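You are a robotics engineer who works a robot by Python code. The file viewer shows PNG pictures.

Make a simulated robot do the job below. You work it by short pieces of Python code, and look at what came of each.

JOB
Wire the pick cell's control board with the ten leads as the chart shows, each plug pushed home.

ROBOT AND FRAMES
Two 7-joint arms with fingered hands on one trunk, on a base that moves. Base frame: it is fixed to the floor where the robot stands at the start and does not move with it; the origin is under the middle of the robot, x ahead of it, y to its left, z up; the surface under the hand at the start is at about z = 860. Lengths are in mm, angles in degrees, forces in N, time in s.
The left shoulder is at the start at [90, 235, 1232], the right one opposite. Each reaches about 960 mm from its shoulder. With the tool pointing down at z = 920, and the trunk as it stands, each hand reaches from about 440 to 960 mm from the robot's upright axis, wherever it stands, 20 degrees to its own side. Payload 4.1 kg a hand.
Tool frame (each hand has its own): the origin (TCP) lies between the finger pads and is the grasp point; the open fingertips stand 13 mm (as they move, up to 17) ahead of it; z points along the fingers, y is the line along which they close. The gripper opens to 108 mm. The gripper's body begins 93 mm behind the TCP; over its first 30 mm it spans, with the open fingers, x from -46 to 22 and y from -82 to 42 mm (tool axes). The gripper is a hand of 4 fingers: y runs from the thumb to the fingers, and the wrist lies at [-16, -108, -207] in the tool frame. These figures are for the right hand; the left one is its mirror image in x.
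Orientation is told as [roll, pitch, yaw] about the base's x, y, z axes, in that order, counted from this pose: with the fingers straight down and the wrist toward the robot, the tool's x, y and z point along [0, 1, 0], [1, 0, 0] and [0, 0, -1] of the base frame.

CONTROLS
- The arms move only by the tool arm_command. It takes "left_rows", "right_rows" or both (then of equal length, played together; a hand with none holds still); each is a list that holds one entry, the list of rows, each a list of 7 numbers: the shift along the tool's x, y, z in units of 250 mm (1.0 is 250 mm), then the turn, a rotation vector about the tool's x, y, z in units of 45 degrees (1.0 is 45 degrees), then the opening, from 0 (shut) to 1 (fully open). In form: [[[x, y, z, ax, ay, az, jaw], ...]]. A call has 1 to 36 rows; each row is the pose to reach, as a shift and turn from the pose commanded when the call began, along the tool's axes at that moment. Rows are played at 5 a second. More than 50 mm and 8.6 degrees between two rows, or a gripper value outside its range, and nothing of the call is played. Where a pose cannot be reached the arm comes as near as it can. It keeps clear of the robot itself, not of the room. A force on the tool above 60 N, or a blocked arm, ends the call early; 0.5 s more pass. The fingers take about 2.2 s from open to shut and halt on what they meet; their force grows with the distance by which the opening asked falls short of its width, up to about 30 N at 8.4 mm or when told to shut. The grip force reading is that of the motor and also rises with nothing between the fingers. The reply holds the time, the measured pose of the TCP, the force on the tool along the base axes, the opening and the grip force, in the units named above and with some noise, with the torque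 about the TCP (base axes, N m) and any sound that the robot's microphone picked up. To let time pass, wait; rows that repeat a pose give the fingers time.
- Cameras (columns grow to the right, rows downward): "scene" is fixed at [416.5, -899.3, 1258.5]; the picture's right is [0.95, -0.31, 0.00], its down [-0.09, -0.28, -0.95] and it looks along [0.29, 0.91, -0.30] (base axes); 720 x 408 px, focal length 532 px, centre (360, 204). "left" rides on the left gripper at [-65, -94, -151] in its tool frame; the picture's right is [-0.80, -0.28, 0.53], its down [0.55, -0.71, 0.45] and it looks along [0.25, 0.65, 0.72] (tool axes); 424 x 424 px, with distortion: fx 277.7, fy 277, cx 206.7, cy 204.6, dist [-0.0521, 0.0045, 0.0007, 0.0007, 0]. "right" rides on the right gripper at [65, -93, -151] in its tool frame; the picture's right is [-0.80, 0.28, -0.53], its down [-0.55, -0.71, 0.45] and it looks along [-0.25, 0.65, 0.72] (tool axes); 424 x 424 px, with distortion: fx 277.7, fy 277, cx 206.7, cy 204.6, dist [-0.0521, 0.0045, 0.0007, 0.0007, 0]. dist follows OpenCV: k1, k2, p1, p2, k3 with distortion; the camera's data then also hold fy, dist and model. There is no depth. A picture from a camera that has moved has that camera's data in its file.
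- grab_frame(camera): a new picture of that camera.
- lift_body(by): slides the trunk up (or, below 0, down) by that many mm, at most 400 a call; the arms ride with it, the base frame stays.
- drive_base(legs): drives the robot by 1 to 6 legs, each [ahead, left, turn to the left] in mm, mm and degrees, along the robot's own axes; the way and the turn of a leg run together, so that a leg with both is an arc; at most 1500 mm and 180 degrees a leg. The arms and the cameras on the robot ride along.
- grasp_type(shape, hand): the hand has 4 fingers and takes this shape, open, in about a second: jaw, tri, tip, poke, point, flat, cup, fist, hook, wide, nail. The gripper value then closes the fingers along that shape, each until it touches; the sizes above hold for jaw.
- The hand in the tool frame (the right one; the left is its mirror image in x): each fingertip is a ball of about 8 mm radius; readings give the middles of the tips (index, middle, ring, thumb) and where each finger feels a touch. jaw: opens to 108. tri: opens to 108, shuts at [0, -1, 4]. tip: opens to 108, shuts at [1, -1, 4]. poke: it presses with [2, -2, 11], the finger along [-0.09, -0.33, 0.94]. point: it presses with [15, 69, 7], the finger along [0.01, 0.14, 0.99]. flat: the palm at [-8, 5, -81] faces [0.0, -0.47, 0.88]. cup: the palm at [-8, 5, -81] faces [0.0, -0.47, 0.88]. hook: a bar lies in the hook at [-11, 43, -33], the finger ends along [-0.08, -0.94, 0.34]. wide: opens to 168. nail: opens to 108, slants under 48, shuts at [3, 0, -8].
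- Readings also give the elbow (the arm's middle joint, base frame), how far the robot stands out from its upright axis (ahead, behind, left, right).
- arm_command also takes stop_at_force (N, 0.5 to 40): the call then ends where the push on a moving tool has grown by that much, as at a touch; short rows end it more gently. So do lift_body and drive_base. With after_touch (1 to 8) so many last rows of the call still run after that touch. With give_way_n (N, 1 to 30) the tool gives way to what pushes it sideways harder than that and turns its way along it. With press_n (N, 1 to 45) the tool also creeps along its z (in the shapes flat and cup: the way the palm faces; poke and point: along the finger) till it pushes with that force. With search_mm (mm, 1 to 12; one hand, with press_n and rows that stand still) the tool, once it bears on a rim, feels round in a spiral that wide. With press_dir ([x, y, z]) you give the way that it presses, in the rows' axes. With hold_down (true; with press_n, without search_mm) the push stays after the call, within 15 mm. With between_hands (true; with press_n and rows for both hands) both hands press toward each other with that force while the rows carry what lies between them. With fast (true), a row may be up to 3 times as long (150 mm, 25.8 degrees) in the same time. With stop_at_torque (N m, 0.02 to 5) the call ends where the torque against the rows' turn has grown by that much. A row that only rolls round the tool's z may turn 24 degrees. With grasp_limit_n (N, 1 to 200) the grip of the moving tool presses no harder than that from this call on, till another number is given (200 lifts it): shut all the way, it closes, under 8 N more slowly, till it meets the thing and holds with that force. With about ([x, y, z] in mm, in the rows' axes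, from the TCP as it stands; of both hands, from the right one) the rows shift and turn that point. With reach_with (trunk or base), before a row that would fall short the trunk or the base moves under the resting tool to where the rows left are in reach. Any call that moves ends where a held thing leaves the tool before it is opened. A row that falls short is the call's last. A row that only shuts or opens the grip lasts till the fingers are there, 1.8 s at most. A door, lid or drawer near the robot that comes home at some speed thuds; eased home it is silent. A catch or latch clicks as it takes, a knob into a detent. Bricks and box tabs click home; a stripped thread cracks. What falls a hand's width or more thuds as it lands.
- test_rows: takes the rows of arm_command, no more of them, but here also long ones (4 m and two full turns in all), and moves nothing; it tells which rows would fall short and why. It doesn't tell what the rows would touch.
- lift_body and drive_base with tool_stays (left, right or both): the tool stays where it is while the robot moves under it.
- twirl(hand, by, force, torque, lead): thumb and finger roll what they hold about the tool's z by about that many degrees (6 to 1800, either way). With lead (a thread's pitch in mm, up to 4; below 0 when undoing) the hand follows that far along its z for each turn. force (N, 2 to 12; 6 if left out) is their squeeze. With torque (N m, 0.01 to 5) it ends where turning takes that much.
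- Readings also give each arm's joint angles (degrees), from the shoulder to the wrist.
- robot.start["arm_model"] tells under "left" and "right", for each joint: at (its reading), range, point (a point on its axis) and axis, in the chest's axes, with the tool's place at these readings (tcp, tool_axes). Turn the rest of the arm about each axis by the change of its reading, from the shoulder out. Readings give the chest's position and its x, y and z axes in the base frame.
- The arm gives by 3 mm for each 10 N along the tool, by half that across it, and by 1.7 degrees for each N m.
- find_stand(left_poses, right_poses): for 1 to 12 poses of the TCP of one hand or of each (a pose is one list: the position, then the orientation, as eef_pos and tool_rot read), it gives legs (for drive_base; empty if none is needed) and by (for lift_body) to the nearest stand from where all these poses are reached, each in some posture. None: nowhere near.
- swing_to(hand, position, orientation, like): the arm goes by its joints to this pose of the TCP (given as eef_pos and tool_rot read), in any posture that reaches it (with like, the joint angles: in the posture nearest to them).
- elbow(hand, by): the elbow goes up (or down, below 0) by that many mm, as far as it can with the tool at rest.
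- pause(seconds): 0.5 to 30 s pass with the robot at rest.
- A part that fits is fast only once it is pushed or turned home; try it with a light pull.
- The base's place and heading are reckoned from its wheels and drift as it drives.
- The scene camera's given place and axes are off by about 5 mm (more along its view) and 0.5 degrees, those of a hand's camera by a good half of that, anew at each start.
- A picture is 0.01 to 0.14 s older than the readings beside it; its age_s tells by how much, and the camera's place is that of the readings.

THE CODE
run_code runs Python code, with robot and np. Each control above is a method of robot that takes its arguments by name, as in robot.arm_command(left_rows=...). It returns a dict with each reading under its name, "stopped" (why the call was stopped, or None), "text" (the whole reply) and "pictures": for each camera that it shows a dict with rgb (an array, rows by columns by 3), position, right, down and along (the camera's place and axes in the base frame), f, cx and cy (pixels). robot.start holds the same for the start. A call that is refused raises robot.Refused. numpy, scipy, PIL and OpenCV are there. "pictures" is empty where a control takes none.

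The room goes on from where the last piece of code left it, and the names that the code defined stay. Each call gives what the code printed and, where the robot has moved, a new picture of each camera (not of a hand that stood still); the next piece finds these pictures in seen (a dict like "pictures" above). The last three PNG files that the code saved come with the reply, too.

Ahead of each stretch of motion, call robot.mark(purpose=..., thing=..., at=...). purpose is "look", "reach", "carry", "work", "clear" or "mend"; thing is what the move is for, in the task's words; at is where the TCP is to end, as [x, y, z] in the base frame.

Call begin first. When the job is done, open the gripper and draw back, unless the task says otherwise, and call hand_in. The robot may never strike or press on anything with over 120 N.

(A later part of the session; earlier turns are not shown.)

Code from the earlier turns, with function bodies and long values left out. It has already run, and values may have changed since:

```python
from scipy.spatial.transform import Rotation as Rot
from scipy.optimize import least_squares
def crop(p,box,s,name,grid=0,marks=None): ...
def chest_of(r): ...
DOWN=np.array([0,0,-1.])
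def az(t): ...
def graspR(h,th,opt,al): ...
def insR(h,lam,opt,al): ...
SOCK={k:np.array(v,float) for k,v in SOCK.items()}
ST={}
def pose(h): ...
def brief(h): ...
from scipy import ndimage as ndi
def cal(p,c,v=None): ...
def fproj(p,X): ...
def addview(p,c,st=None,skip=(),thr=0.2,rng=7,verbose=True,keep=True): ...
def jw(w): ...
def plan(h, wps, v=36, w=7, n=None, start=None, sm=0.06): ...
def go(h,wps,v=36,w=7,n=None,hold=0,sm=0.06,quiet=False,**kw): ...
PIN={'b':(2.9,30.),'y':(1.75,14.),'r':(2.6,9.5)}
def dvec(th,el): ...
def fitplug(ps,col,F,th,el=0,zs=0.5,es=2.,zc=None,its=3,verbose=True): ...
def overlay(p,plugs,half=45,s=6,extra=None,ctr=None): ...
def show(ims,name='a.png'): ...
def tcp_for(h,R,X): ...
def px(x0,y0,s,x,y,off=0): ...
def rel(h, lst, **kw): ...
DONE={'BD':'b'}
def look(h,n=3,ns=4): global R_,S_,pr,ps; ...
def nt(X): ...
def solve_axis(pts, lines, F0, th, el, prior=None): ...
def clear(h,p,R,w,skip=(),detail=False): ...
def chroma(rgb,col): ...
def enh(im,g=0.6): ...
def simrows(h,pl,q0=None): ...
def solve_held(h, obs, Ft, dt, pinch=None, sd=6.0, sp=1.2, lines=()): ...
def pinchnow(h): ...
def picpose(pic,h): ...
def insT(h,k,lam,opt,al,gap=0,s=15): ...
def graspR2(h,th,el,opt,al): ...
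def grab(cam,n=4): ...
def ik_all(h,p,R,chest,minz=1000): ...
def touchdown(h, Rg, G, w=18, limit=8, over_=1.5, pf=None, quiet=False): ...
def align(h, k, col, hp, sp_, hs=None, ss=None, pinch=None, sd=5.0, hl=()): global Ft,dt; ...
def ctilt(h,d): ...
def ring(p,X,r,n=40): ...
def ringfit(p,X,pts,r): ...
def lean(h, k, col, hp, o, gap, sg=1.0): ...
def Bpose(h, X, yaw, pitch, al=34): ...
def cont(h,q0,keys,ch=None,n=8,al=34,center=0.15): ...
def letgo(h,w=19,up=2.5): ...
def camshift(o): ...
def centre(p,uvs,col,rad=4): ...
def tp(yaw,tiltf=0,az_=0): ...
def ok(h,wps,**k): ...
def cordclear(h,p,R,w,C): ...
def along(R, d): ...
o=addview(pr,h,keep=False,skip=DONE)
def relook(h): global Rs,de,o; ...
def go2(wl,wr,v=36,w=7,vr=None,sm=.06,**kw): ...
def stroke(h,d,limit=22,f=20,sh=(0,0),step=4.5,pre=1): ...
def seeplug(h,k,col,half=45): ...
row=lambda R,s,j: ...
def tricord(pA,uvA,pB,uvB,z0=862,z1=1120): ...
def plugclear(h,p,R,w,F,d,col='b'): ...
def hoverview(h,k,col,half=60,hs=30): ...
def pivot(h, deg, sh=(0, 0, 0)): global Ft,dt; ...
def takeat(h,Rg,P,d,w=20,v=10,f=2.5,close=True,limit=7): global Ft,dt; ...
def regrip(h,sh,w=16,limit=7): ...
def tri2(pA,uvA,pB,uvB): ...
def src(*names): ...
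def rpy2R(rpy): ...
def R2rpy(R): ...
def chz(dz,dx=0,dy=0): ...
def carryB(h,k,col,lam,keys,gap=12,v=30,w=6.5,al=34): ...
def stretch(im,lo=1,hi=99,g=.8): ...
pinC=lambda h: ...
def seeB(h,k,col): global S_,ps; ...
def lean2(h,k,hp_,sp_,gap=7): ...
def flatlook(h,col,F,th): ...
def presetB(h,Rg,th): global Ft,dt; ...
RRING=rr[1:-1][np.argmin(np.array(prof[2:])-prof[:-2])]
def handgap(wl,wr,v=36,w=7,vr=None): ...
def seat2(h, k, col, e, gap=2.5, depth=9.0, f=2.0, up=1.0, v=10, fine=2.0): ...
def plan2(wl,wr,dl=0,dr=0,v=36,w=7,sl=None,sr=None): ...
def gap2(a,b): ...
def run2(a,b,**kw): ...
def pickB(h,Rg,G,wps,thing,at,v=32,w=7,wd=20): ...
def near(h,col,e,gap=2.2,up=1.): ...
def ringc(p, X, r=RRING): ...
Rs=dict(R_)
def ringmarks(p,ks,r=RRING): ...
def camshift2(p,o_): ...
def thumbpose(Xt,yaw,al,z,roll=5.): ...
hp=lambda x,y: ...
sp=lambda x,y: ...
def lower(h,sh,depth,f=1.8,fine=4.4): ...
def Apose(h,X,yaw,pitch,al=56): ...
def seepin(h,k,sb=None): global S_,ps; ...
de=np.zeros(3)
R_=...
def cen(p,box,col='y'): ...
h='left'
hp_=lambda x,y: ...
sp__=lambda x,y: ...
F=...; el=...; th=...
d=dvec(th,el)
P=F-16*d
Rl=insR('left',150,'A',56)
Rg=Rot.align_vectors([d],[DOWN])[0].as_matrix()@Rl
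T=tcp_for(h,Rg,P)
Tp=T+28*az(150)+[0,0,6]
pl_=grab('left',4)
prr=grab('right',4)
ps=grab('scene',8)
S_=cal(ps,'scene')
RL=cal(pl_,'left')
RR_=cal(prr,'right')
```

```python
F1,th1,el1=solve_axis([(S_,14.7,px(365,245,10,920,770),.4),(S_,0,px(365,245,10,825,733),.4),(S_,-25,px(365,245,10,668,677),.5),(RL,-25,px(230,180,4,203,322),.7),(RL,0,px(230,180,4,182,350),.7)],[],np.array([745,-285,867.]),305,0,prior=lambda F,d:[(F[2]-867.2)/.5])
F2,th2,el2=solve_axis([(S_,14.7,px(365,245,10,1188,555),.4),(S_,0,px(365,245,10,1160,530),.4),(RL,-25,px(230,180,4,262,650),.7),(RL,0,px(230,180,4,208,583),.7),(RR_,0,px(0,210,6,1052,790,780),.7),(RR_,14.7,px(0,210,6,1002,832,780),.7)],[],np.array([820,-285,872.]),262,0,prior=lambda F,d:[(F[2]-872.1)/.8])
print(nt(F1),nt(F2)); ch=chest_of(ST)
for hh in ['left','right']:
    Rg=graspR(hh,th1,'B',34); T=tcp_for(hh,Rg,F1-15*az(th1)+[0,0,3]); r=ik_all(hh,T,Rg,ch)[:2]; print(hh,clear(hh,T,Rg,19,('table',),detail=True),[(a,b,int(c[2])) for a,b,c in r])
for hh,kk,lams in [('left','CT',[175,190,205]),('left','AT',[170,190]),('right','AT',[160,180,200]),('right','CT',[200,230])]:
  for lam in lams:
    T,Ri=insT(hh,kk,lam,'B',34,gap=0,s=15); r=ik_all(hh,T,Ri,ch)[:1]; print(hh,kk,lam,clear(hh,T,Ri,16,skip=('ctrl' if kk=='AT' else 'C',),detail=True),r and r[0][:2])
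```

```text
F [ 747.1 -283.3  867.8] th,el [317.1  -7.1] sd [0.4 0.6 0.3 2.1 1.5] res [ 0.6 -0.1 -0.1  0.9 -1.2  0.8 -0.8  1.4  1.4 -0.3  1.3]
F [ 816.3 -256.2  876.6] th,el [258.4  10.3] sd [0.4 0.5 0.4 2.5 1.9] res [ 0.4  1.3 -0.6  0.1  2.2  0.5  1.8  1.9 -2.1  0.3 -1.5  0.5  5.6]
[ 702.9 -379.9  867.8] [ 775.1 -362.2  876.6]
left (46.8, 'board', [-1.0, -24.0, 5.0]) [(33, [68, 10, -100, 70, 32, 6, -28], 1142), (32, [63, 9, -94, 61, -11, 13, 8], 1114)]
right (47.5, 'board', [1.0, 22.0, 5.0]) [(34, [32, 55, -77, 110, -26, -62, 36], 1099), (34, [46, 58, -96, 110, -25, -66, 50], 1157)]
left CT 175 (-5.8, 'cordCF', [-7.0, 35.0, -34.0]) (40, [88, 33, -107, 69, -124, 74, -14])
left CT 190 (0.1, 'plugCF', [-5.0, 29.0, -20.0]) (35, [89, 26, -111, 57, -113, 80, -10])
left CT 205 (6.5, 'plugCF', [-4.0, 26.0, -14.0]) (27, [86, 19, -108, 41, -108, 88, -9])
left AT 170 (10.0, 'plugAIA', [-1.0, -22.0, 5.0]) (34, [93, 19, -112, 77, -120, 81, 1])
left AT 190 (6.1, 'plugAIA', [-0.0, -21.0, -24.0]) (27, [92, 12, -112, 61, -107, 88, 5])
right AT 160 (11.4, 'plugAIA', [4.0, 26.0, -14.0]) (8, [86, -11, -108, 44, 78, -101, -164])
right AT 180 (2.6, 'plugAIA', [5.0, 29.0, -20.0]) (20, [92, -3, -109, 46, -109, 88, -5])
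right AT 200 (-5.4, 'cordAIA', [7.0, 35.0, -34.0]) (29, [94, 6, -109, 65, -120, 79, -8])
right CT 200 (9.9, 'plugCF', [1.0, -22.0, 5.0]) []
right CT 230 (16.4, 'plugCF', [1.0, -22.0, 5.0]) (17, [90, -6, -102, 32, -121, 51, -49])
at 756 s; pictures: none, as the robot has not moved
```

```python
h='left'; F,th,el=F1,th1,el1; d=dvec(th,el)
Fr1,tr1,_=fitplug([S_],'r',np.array([734,-190,867.2]),5,zs=.2,es=.3); Fr2,tr2,_=fitplug([S_],'r',np.array([734,-224,867.2]),5,zs=.2,es=.3)
Rg=graspR2(h,th,el,'B',34); G=F-15*d+[0,0,1]; T=tcp_for(h,Rg,G); print(R2rpy(Rg),clear(h,T,Rg,19,detail=True))
for FF,tt_ in [(Fr1,tr1),(Fr2,tr2)]: print(cordclear(h,T,Rg,19,np.array([FF,FF-25*az(tt_)]))[0]-4.1)
dt=Rg.T@d; n_=np.cross([0,1,0],dt); n_*=np.sign(n_[2])/np.linalg.norm(n_); Ft=np.array([-1.,-1,3.2])+dt*15+1*n_
keys=[((700,-215,925),310,15),((630,-80,950),280,38),((610,110,965),245,62),((680,240,1000),215,82),((800,215,1020),204,90),((880,200,990),203,90)]
wps,Ti=carryB(h,'CT','y',203,keys,gap=12)
st=(T,Rg,0.); pl=plan(h,wps,v=30,w=6.5,start=st); print(len(pl),[clear(h,a,b,12,(),True)[:2] for a,b,j in pl])
q=simrows(h,plan(h,[(T,Rg,0.)])); simrows(h,pl,q); print(ok(h,[(T,Rg,0.)]+wps,v=30,w=6.5)); print(gap2(pl,[pose('right')+(0,)]*len(pl)))
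```

```text
plug F [ 734.3 -205.5  867.2] th -7.7 el 0.0 dr [2.4] rms 0.31
plug F [ 735.7 -216.7  867.2] th -6.0 el 0.0 dr [5.5] rms 0.47
[  48.9    0.  -132.9] (0.6, 'table', [-1.0, -18.0, 2.0])
22.4
15.4
31 [(5.3, 'table'), (19.1, 'table'), (36.7, 'table'), (50.7, 'table'), (59.2, 'table'), (64.2, 'table'), (68.6, 'table'), (73.0, 'table'), (77.1, 'table'), (80.7, 'table'), (83.4, 'table'), (85.6, 'table'), (87.9, 'table'), (90.3, 'table'), (92.9, 'table'), (96.1, 'table'), (100.7, 'table'), (106.6, 'table'), (112.8, 'table'), (119.2, 'table'), (112.2, 'psu'), (100.6, 'cordPB'), (81.3, 'cordPB'), (61.3, 'cordPB'), (48.7, 'cordPB'), (50.0, 'cordPB'), (56.6, 'cordPB'), (38.5, 'archY'), (16.7, 'archY'), (4.2, 'archY'), (1.0, 'archY')]
sim: q [62, 6, -83, 52, -46, 25, 40] worst 0 minmarg 29 arm 105 maxstep 11 elbow [ 543.  186. 1108.]
sim: q [93, 20, -119, 46, -97, 84, -8] worst 0 minmarg 24 arm 102 maxstep 8 elbow [ 602.  221. 1316.]
37 rows: every row is in reach
True
[172, 163, 155, 152, 152, 154, 156, 158, 159, 161, 164, 168, 172, 175, 180, 185, 191, 197, 204, 214, 226, 233, 232, 228, 225, 224, 227, 232, 242, 254, 258]
at 756 s; pictures: scene
```

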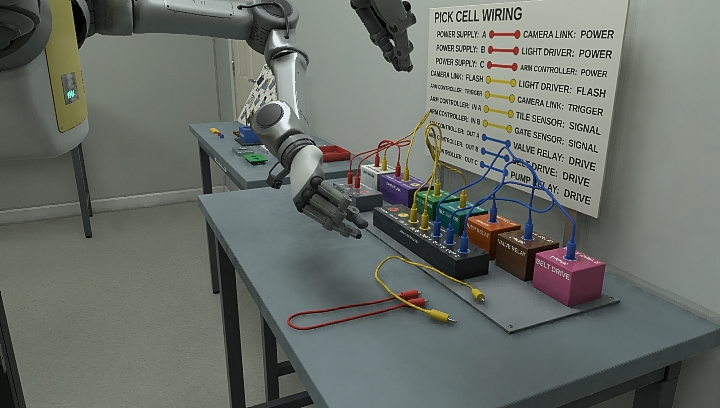

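```python
Th=T+[0,0,20]
robot.mark(purpose='mend',thing='fallen yellow plug',at=[float(x) for x in T])
go(h,[(Th+[-15,15,22],Rg,jw(19)),(Th,Rg,jw(19))],v=28,w=6)
look(h,3,4)
show([enh(overlay(R_,[(F,d,'y')],half=60,s=7)),enh(overlay(S_,[(F,d,'y')],half=30,s=14))])
```

```text
t 756.7 left pos [648.2, -162.1, 976.3] rot [55.8, 0.0, -120.0] F [0.2, 0.7, 0.0] T [-0.02, 0.0, 0.01] open 24.7 grip 0.2 q [84.8, 29.1, -114.5, 105.4, -39.0, -25.6, 60.5] tips [0.4, 20.2, 3.6] [0.3, -20.3, 2.9] stopped stopped in row 1 (right hand): the held thing left the tool; the commanded pose is now the measured one
   >> left joints allow a turn about the tool's z of: [70.0, -150.0]
   >> stopped in row 1 (right hand): the held thing left the tool; the commanded pose is now the measured one
   err [-86.2 109.9  83.1] ang 14.6
at 757 s; pictures: scene, a.png
```

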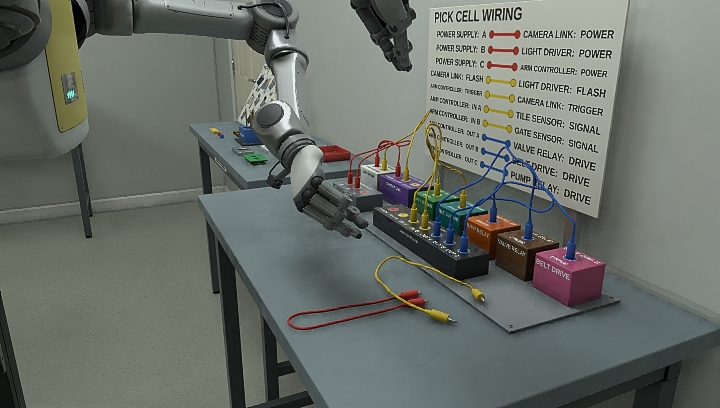

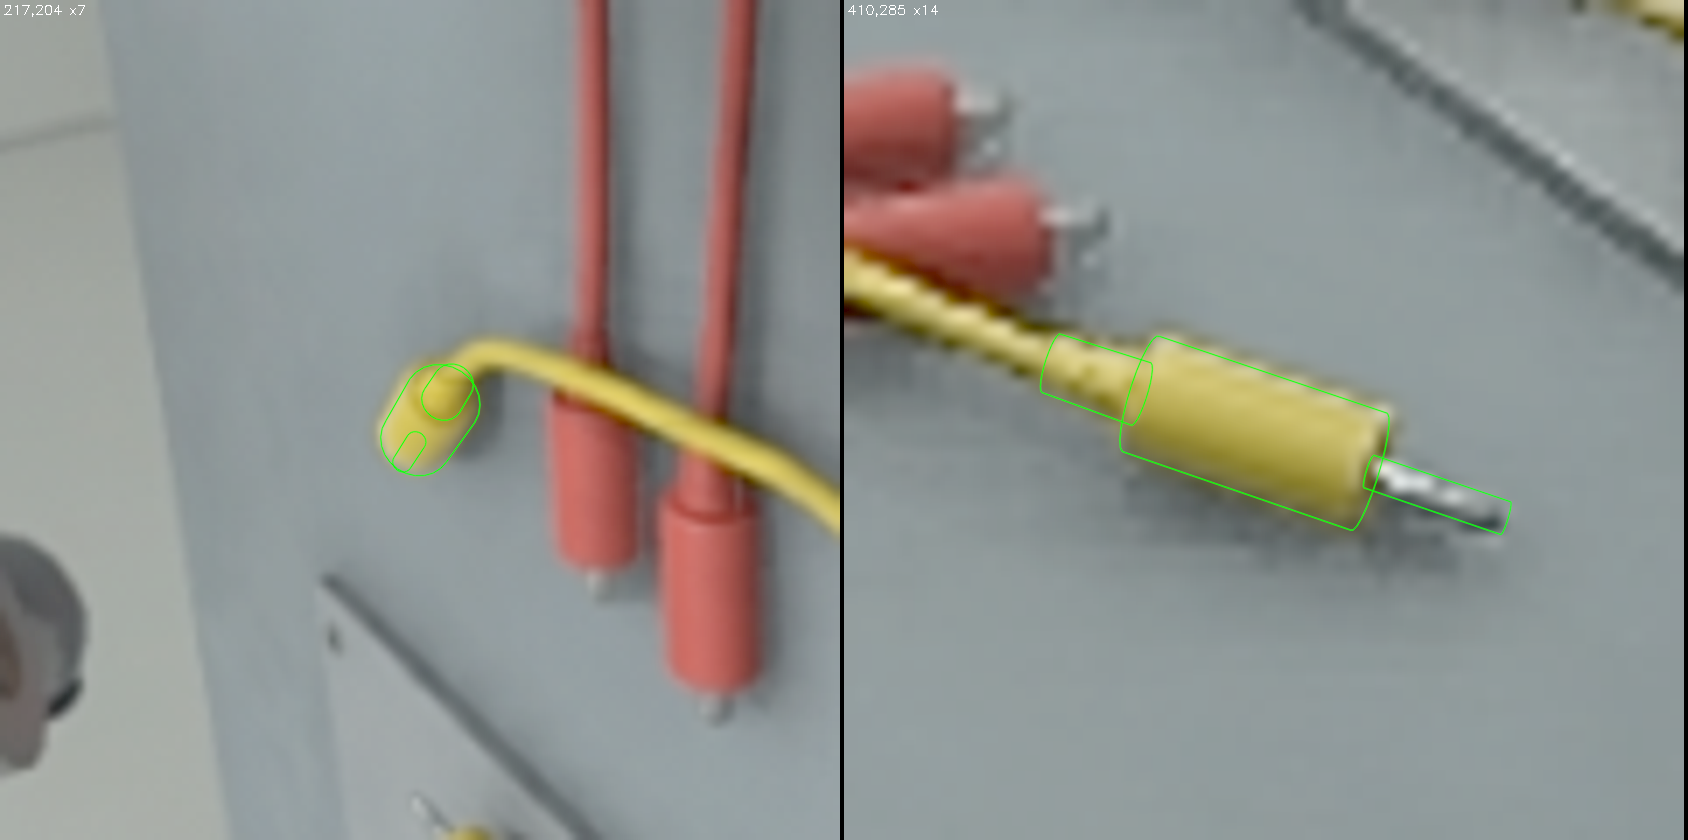

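```python
go(h,[(Th+[-15,15,22],Rg,jw(19)),(Th,Rg,jw(19))],v=28,w=6)
look(h,3,4)
show([enh(overlay(R_,[(F,d,'y')],half=60,s=7)),enh(overlay(S_,[(F,d,'y')],half=30,s=14))])
```

```text
t 758.8 left pos [735.7, -273.6, 894.8] rot [48.8, -0.2, -132.9] F [-0.3, -0.1, -0.3] T [0.01, 0.03, 0.0] open 18.6 grip 0.1 q [65.9, 8.6, -88.4, 57.0, -40.5, 21.6, 41.5] tips [-0.7, 16.6, 4.3] [-0.2, -17.3, 2.6] stopped None
   >> left joints allow a turn about the tool's z of: [120.0, -70.0]
   err [ 1.3 -1.6  1.6] ang 0.2
at 759 s; pictures: scene, left, a.png
```

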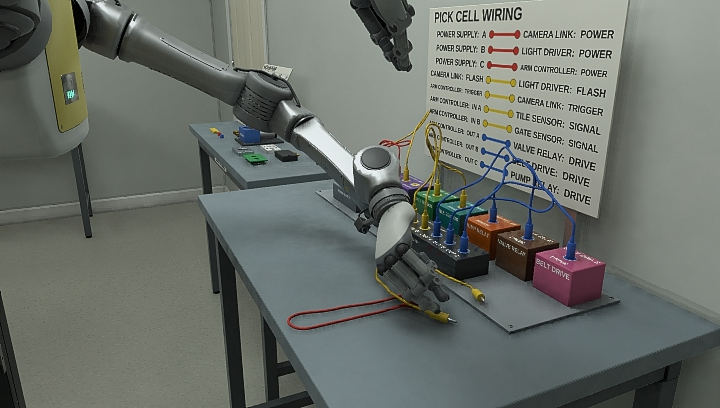

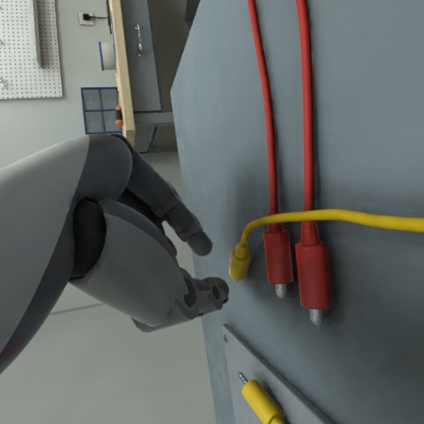

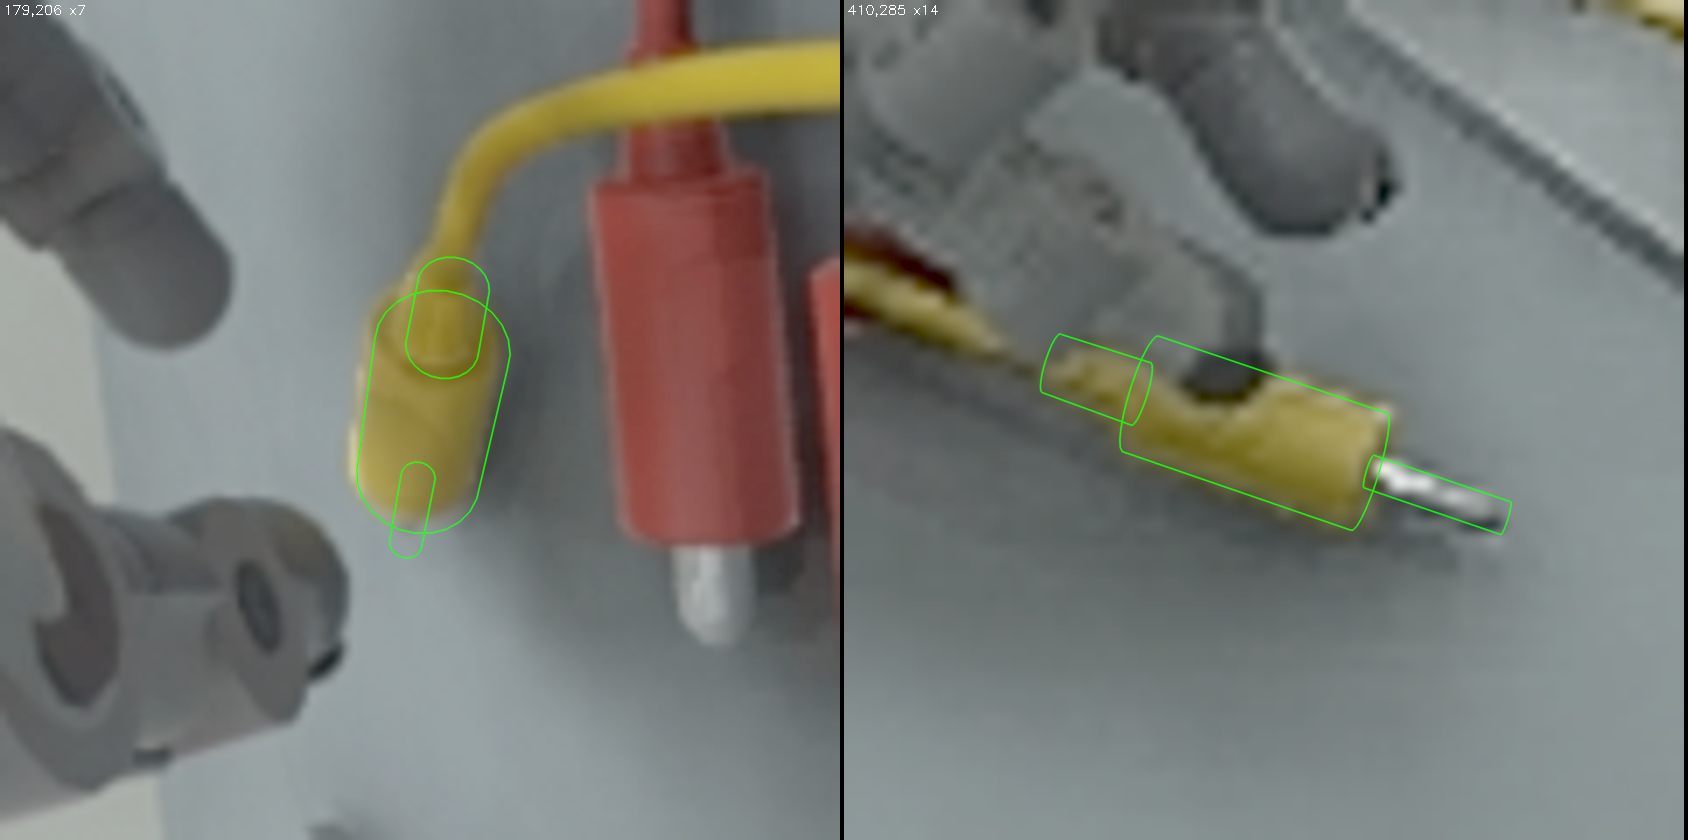

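```python
uv0=fproj(R_,F-12*d)[0]; uv1=uv0+np.array([-8,-11])/7
r_=least_squares(lambda x:np.r_[(fproj(R_,F-12*d+x)[0]-uv1)/.3,x/1.5],np.zeros(3)).x; print(r_)
G=F+r_-15.5*d+[0,0,1.]
touchdown(h,Rg,G,w=19,limit=8,pf=3); ctilt(h,dt)
robot.mark(purpose='carry',thing='yellow plug to CAMERA LINK: TRIGGER',at=[float(x) for x in Ti])
rel(h,[([0,0,3],0.),([0,0,9],0.),([0,0,15],0.)]); brief(h); tl=ctilt(h,dt)
pr=grab(h,1); R_=cal(pr,h); ps=grab('scene',1); S_=cal(ps,'scene'); p,R=picpose(pr,h); P_=[(p+R@Ft,R@dt,'y')]
show([enh(overlay(R_,P_,half=60,s=7)),enh(overlay(S_,P_,half=30,s=14))])
```

```text
[-1.  -0.6  0.5]
down [-1.2  1.6 -2. ] [0.2, 0.1, 0.9] None [[-3.2, 18.6, 13.9], None, None, None]
t 763.1 left pos [735.3, -267.9, 872.2] rot [48.9, -0.1, -132.8] F [-1.1, 0.1, 3.3] T [-0.04, -0.02, 0.01] open 8.3 grip 8.4 q [63.0, 7.5, -87.3, 54.2, -40.2, 22.6, 37.7] tips [-0.3, 11.3, 4.4] [-0.8, -12.9, 3.5] stopped None
   >> left_touch: [[-0.8, 7.9, 5.5], -, -, [-0.4, -7.8, 4.4]]
   >> left joints allow a turn about the tool's z of: [120.0, -70.0]
moved [ 0.  -0.2  0.2]
contact vec idx [-0.5 -3.4  1.1] thumb [0.4 5.1 0.9] touch dist 15.7 tips 24.2
tilt idx 17 thumb 2 mean 9 | axial 0.6 1.0 | touch dist 15.7 tips 24.2
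t 764.2 left pos [733.7, -269.4, 885.9] rot [48.9, 0.0, -132.8] F [-0.6, 0.1, 0.0] T [0.04, -0.01, 0.0] open 9.0 grip 4.1 q [64.8, 8.7, -88.2, 56.7, -40.6, 21.6, 40.4] tips [-0.3, 11.3, 4.4] [-0.8, -12.9, 3.5] stopped None
   >> left_touch: [[-1.3, 5.6, 4.2], -, -, [-1.1, -7.2, 3.4]]
   >> left joints allow a turn about the tool's z of: [120.0, -70.0]
tilt idx 7 thumb 2 mean 5 | axial -0.7 -0.3 | touch dist 12.8 tips 24.2
at 764 s; pictures: scene, left, a.png
```

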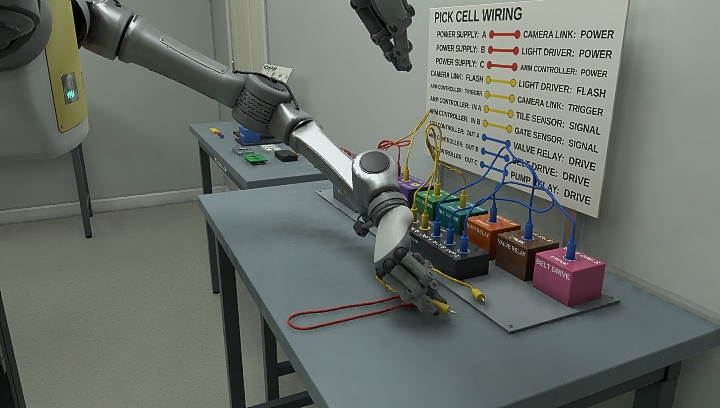

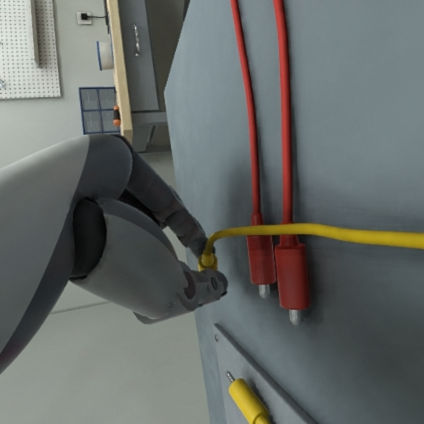

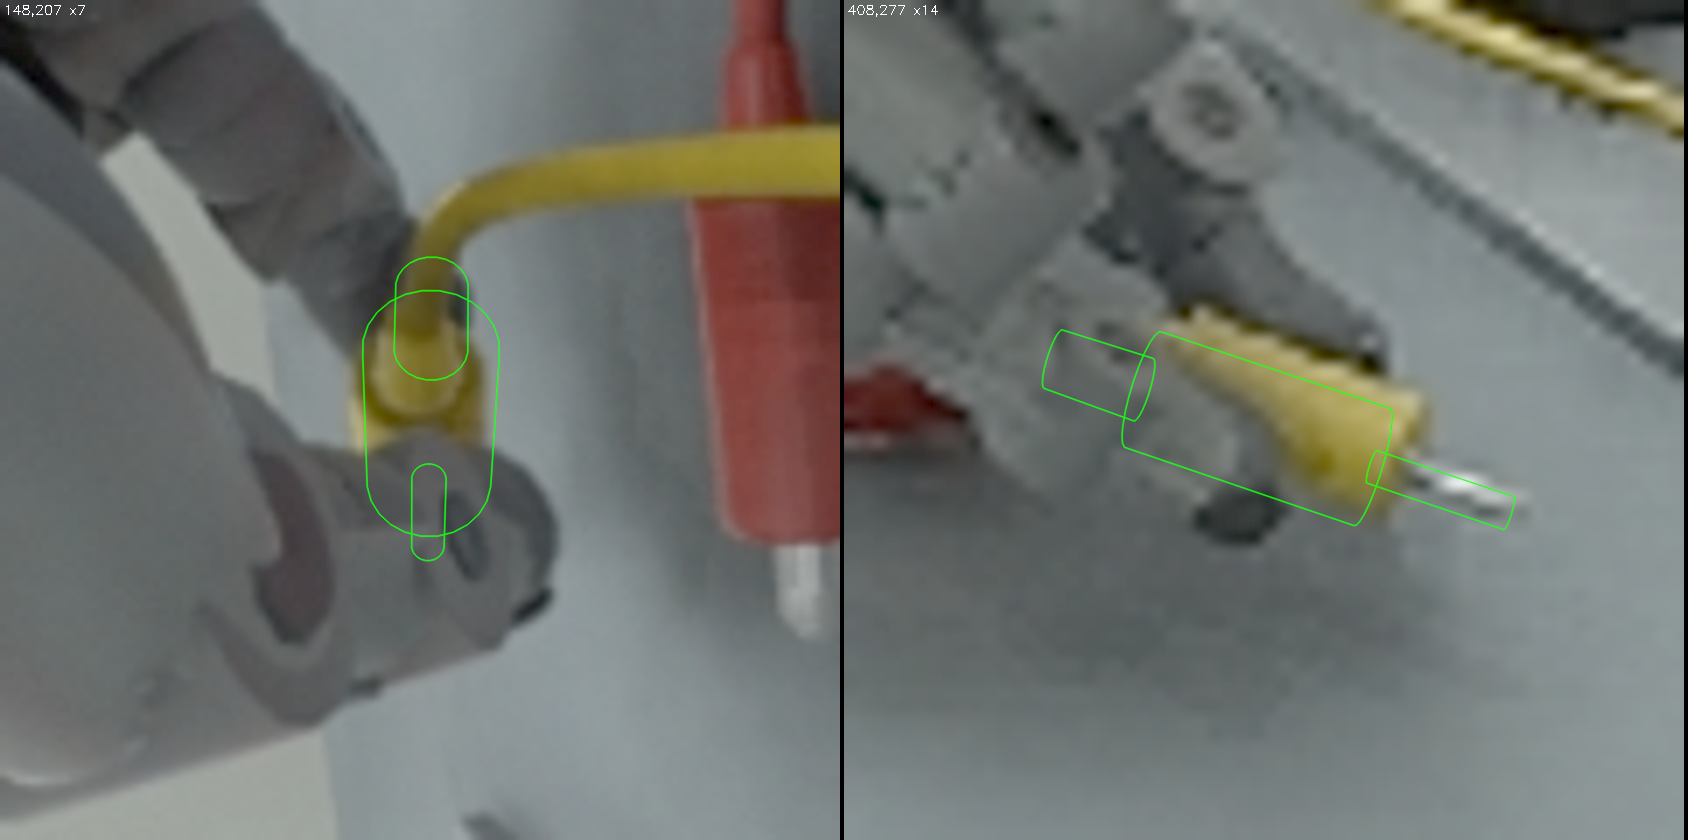

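```python
PP=picpose(pr,h)
Ft,dt=solve_held(h,[(R_,PP,-25,px(148,207,7,417,385),.7),(R_,PP,-35,px(148,207,7,414,358),.8),(S_,PP,0,px(408,277,14,1408,460,844),1.),(S_,PP,14.7,px(408,277,14,1528,505,844),1.)],Ft,dt,pinch=pinchnow(h)); print('s',(pinchnow(h)-Ft)@dt)
k='CT'; col='y'; wps,Ti=carryB(h,k,col,203,keys,gap=12)
go(h,wps,v=30,w=6.5); ctilt(h,dt)
def seeq(h,k,col,ns=3):
    global pr,ps,R_,S_,o,de,Rs
    pr=grab(h,1); ps=grab('scene',ns); R_,S_=cal(pr,h),cal(ps,'scene'); o=addview(pr,h,keep=False,skip=DONE); de=camshift(o) if o else np.zeros(3); Rs=dict(R_); Rs['position']=R_['position']+de
    p,R=picpose(pr,h); P=[(p+de+R@Ft,R@dt,col)]; c=SOCK[k]+[0,0,18]; print('de',de,'tip-sock',p+de+R@(Ft+dt*PIN[col][1])-SOCK[k]); u=fproj(S_,c)[0].astype(int)
    show([enh(overlay(Rs,P,half=40,s=10,extra=[SOCK[k]],ctr=c)),stretch(crop(S_,(u[0]-15,u[1]-20,u[0]+15,u[1]+20),20,'c.png',marks=[fproj(S_,SOCK[k])[0]]),1,92)]); print('scene crop',u-[15,20],'x20 off 804')
seeq(h,k,col)
```

```text
F [10.1  0.6 17.6] d [55.1 15.  82.1] dang [ 0.1 -8.7] sd [1.  1.4 0.9 2.  2.4] res [-0.7  1.4  0.8 -1.7 -0.6  0.4  0.1  1.2  0.  -1.4  0.6  0.3  0.2  0.7  1.4 -0.8]
s -17.755650483476213
t 771.0 left pos [901.0, 205.8, 975.6] rot [-34.1, 8.6, 113.1] F [-0.1, -0.2, 0.1] T [0.03, 0.0, 0.01] open 7.9 grip 3.7 q [96.0, 25.4, -121.3, 55.1, -93.1, 76.2, -1.9] tips [-0.3, 11.3, 4.4] [-0.8, -12.9, 3.5] stopped None
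   >> left_touch: [[-0.8, 7.8, 3.7], -, -, [-1.1, -5.7, 3.0]]
   >> left joints allow a turn about the tool's z of: [110.0, -360.0]
   err [ 0.  -0.3  2.2] ang 0.3
tilt idx 0 thumb -0 mean 0 | axial -1.4 0.5 | touch dist 13.5 tips 24.2
left 
de [0. 0. 0.] tip-sock [-2.1  1.7 14.3]
scene crop [399 156] x20 off 804
at 771 s; pictures: scene, left, c.png, a.png
```

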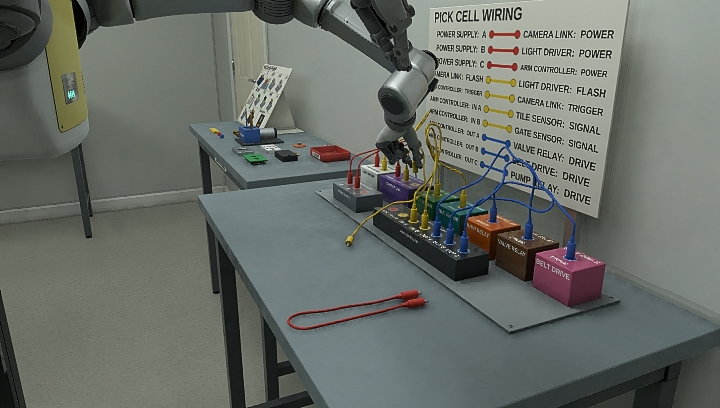

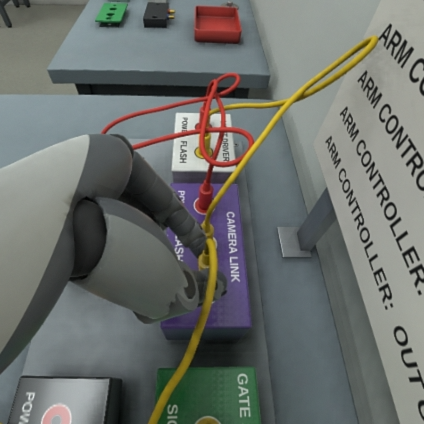

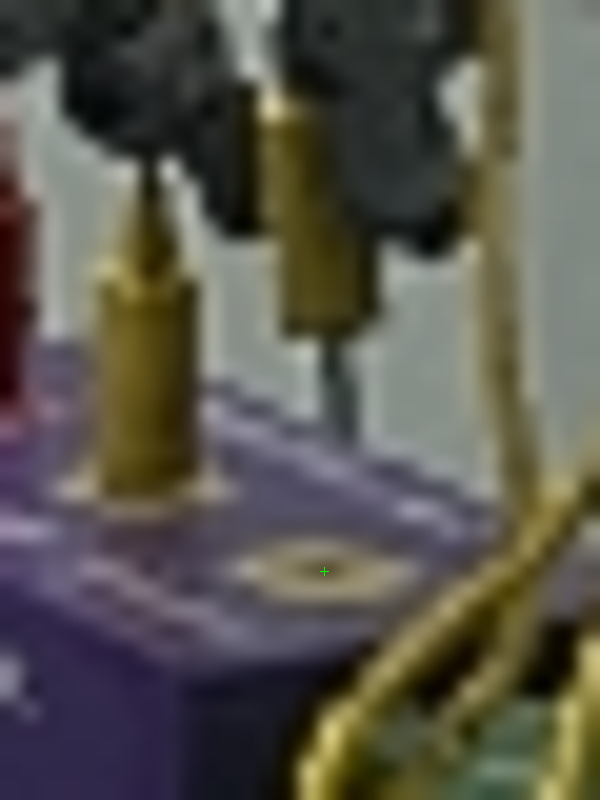

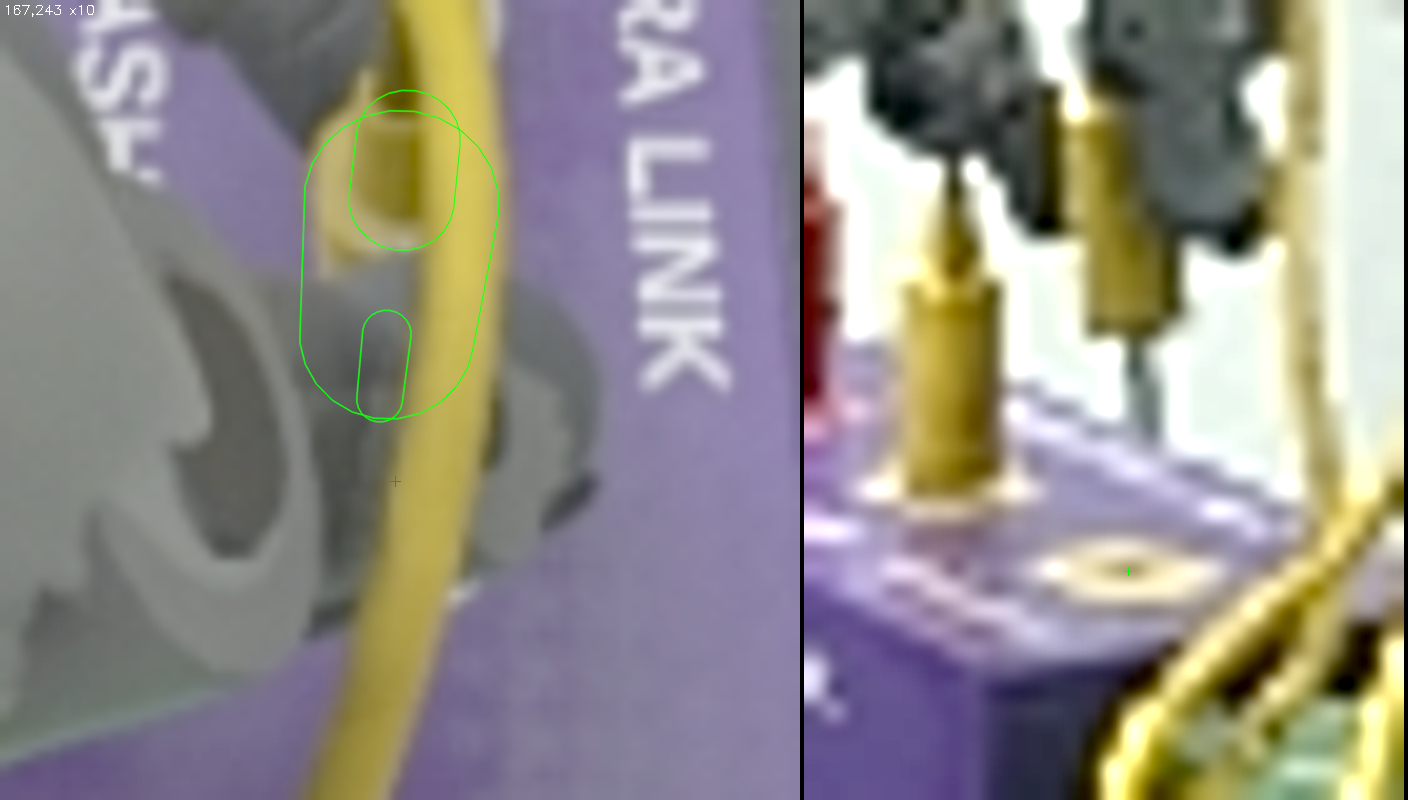

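```python
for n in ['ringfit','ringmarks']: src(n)
print(RRING)
ims=[]
for kk in ['CP','AP','GS','LF']:
    u_=fproj(R_,SOCK[kk])[0]; x0=int(u_[0]-25); y0=int(min(u_[1]-25,424-50)); print(kk,u_,x0,y0)
    th_=np.linspace(0,2*np.pi,16,endpoint=False); mk=fproj(R_,SOCK[kk]+RRING*np.c_[np.cos(th_),np.sin(th_),0*th_])
    ims.append(enh(crop(R_,(x0,y0,x0+50,y0+50),8,'c.png',marks=mk)))
show(ims)
```

```text
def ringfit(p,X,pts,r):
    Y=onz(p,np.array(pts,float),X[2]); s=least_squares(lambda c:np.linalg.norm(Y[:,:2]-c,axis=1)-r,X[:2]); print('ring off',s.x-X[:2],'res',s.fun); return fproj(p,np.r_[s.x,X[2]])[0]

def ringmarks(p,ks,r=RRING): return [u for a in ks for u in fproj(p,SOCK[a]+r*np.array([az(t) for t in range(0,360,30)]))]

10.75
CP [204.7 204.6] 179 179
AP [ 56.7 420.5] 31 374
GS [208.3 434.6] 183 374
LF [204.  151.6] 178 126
at 771 s; pictures: c.png, a.png
```

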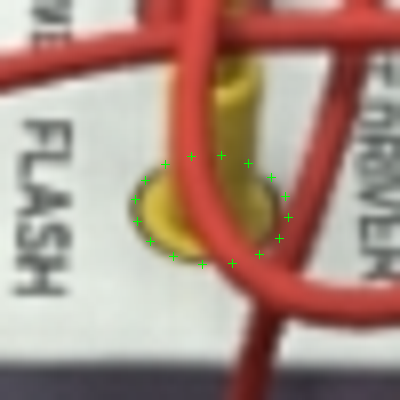

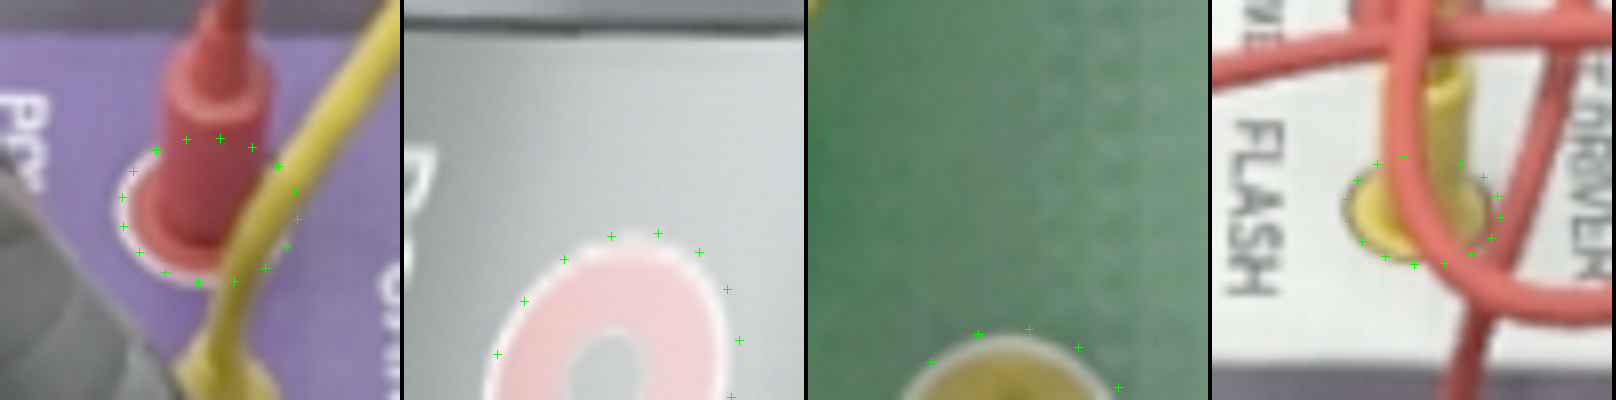

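```python
def rf(kk,x0,y0,off,pts): return ringfit(R_,SOCK[kk],[px(x0,y0,8,x,y,off) for x,y in pts],RRING)
o={'CP':rf('CP',179,179,0,[(118,210),(135,165),(135,255),(190,280),(290,243)]),'AP':rf('AP',31,374,404,[(490,385),(520,305),(570,260),(630,243),(690,268),(722,330),(720,390)]),'GS':rf('GS',183,374,808,[(908,395),(945,358),(1005,341),(1065,356),(1108,395)]),'LF':rf('LF',178,126,1212,[(1346,205),(1360,177),(1362,242),(1410,260),(1492,210),(1478,178)])}
hp_=lambda x,y:px(167,243,10,x,y); sp__=lambda x,y:px(399,156,20,x,y,804)
e=align(h,k,col,[(-25,hp_(406,183),.6),(-35,hp_(407,95),.9)],[(0,sp__(1133,328),.3),(14.7,sp__(1148,451),np.array([.25,.6])),(-25,sp__(1112,112),.5)],hs=[(SOCK[a],o[a]) for a in o],ss=sp__(1127,570),hl=[(hp_(411,275),.5)]); print(Ft,dt)
```

```text
ring off [-0.4 -0.1] res [ 0.   0.1  0.3 -0.3  0.3]
ring off [-0.6 -1. ] res [-0.8 -0.   0.1  0.1 -0.1 -0.3 -0.5]
ring off [-0.4 -0.9] res [-0.1  0.1 -0.   0.  -0. ]
ring off [-0.6  0.2] res [-0.4 -0.5 -0.1 -0.5 -0.6 -0.4]
e [ -3.3   0.3 -14. ] sd [0.6 1.3 0.6] dir [  9.4  -8.2 -99.2] delta [ 0.4  0.8 -0.7] maxres 2.2
[ 8.5 -0.6 18.9] [0.5 0.  0.9]
at 771 s; pictures: none, as the robot has not moved
```

```python
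robot.mark(purpose='work',thing='yellow plug into CAMERA LINK: TRIGGER',at=[901.,204.,945.])
near(h,col,e,gap=2.6,up=.9); brief(h); seeq(h,k,col)
ims=[]
for kk in ['CP','AP','GS','LF']:
    u_=fproj(R_,SOCK[kk])[0]; x0=int(np.clip(u_[0]-25,0,374)); y0=int(min(u_[1]-25,424-50)); print(kk,u_,x0,y0)
    ims.append(enh(crop(R_,(x0,y0,x0+50,y0+50),8,'c.png',marks=ringmarks(R_,[kk]))))
show(ims,'b.png')
```

```text
tilt idx 4 thumb 0 mean 2 | axial -0.7 -0.2 | touch dist 11.7 tips 24.2
t 772.7 left pos [901.4, 204.5, 965.6] rot [-31.5, 2.6, 113.3] F [-0.3, 0.0, 0.1] T [-0.03, -0.03, -0.01] open 9.0 grip 3.8 q [94.0, 21.0, -121.9, 47.5, -91.7, 80.9, -8.8] tips [-0.3, 11.3, 4.4] [-0.8, -12.9, 3.5] stopped None
   >> left_touch: [[-0.9, 5.8, 4.2], -, -, [-1.1, -5.8, 3.1]]
   >> left joints allow a turn about the tool's z of: [110.0, -180.0]
left 
de [0. 0. 0.] tip-sock [-1.8 -1.3  3.5]
scene crop [399 156] x20 off 804
CP [209.4 202.2] 184 177
AP [ 57.4 423.7] 32 374
GS [215.8 437. ] 190 374
LF [208.  153.3] 183 128
at 773 s; pictures: scene, left, a.png, c.png, b.png
```

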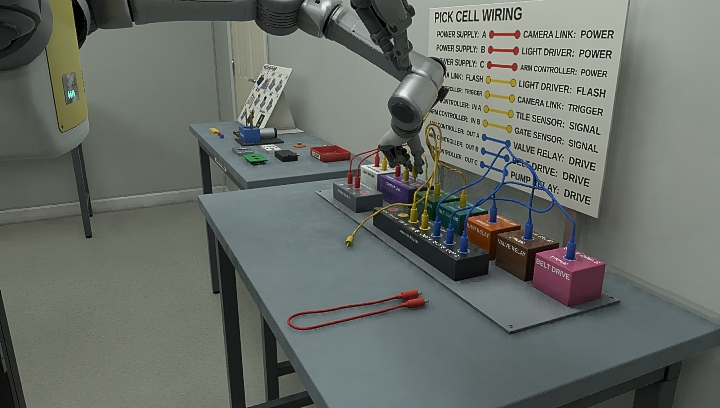

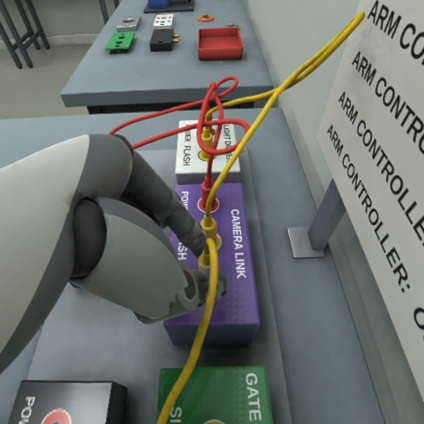

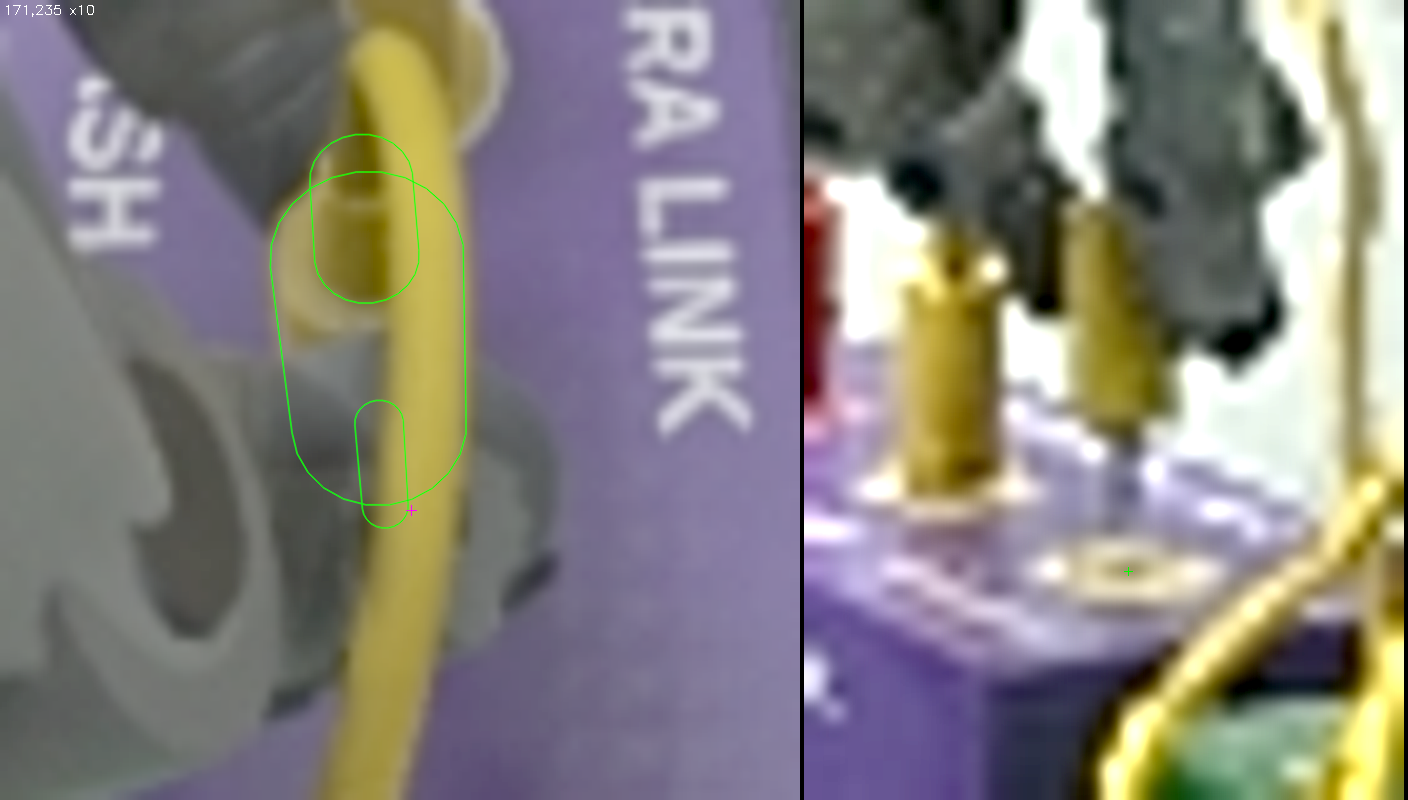

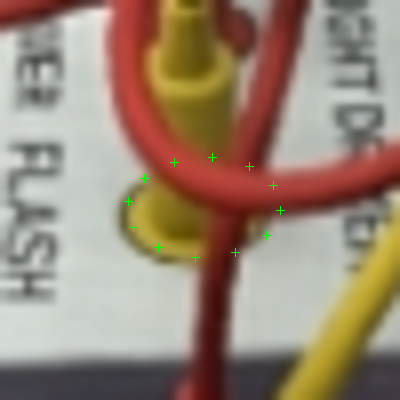

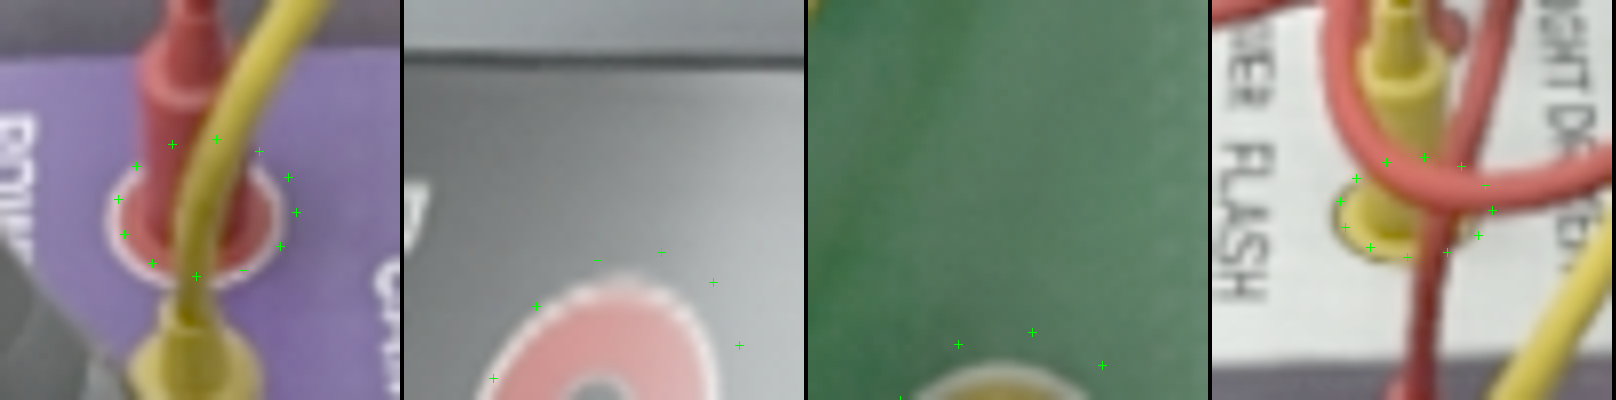

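```python
o={'CP':rf('CP',184,177,0,[(111,218),(128,178),(135,266),(170,283),(235,277),(281,215),(262,172)]),'AP':rf('AP',32,374,404,[(487,395),(520,332),(570,293),(622,280),(680,302),(712,380)]),'GS':rf('GS',190,374,808,[(920,398),(960,374),(1002,367),(1045,374),(1085,397)]),'LF':rf('LF',183,128,1212,[(1337,215),(1352,185),(1355,247),(1400,260),(1468,240)])}
hp_=lambda x,y:px(171,235,10,x,y)
e=align(h,k,col,[(-25,hp_(366,262),.6),(-35,hp_(367,175),.9)],[(0,sp__(1122,420),.3),(14.7,sp__(1124,542),np.array([.3,.8])),(-25,sp__(1113,205),.5)],hs=[(SOCK[a],o[a]) for a in o],ss=sp__(1127,570),hl=[(hp_(378,345),.5)]); print(Ft,dt)
```

```text
ring off [-1.1 -1.6] res [-0.5 -0.5 -0.2 -0.1 -0.3 -0.6 -0.4]
ring off [-0.8 -2.5] res [-0.7  0.1  0.2  0.2 -0.  -0.6]
ring off [-0.7 -2.3] res [-0.  0. -0.  0. -0.]
ring off [-0.5 -0.8] res [-0.2 -0.5  0.3 -0.1 -0.5]
e [ 0.1 -1.  -3. ] sd [0.6 1.3 0.6] dir [   2.9   -0.5 -100. ] delta [ 0.6  2.3 -0.7] maxres 1.5
[ 8.  -0.9 19. ] [0.5 0.  0.9]
at 773 s; pictures: none, as the robot has not moved
```

```python
lower(h,(0.1,-.8),10.,f=1.8); seeq(h,k,col)
```

```text
t 775.0 left pos [901.4, 203.2, 956.5] rot [-31.5, 2.6, 113.3] F [-0.1, 0.6, 1.2] T [0.01, 0.05, -0.01] open 8.8 grip 4.5 q [93.2, 20.4, -121.9, 46.6, -91.9, 80.6, -8.8] tips [-0.3, 11.3, 4.4] [-0.8, -12.9, 3.5] stopped stopped in row 8 (left hand): the force on the tool changed by as much as was asked; the commanded pose now lies on the row's line, as far along as the tool got
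   >> left_touch: [[-1.4, 7.7, 3.9], -, -, [-0.5, -5.8, 3.6]]
   >> left joints allow a turn about the tool's z of: [110.0, -180.0]
   >> stopped in row 8 (left hand): the force on the tool changed by as much as was asked; the commanded pose now lies on the row's line, as far along as the tool got
moved [ 0.  -1.3 -9.1]
tilt idx 11 thumb -2 mean 5 | axial -1.1 0.4 | touch dist 13.5 tips 24.2
left 
de [0. 0. 0.] tip-sock [ 1.9 -1.7 -4.3]
scene crop [399 156] x20 off 804
at 775 s; pictures: scene, left, c.png, a.png
```

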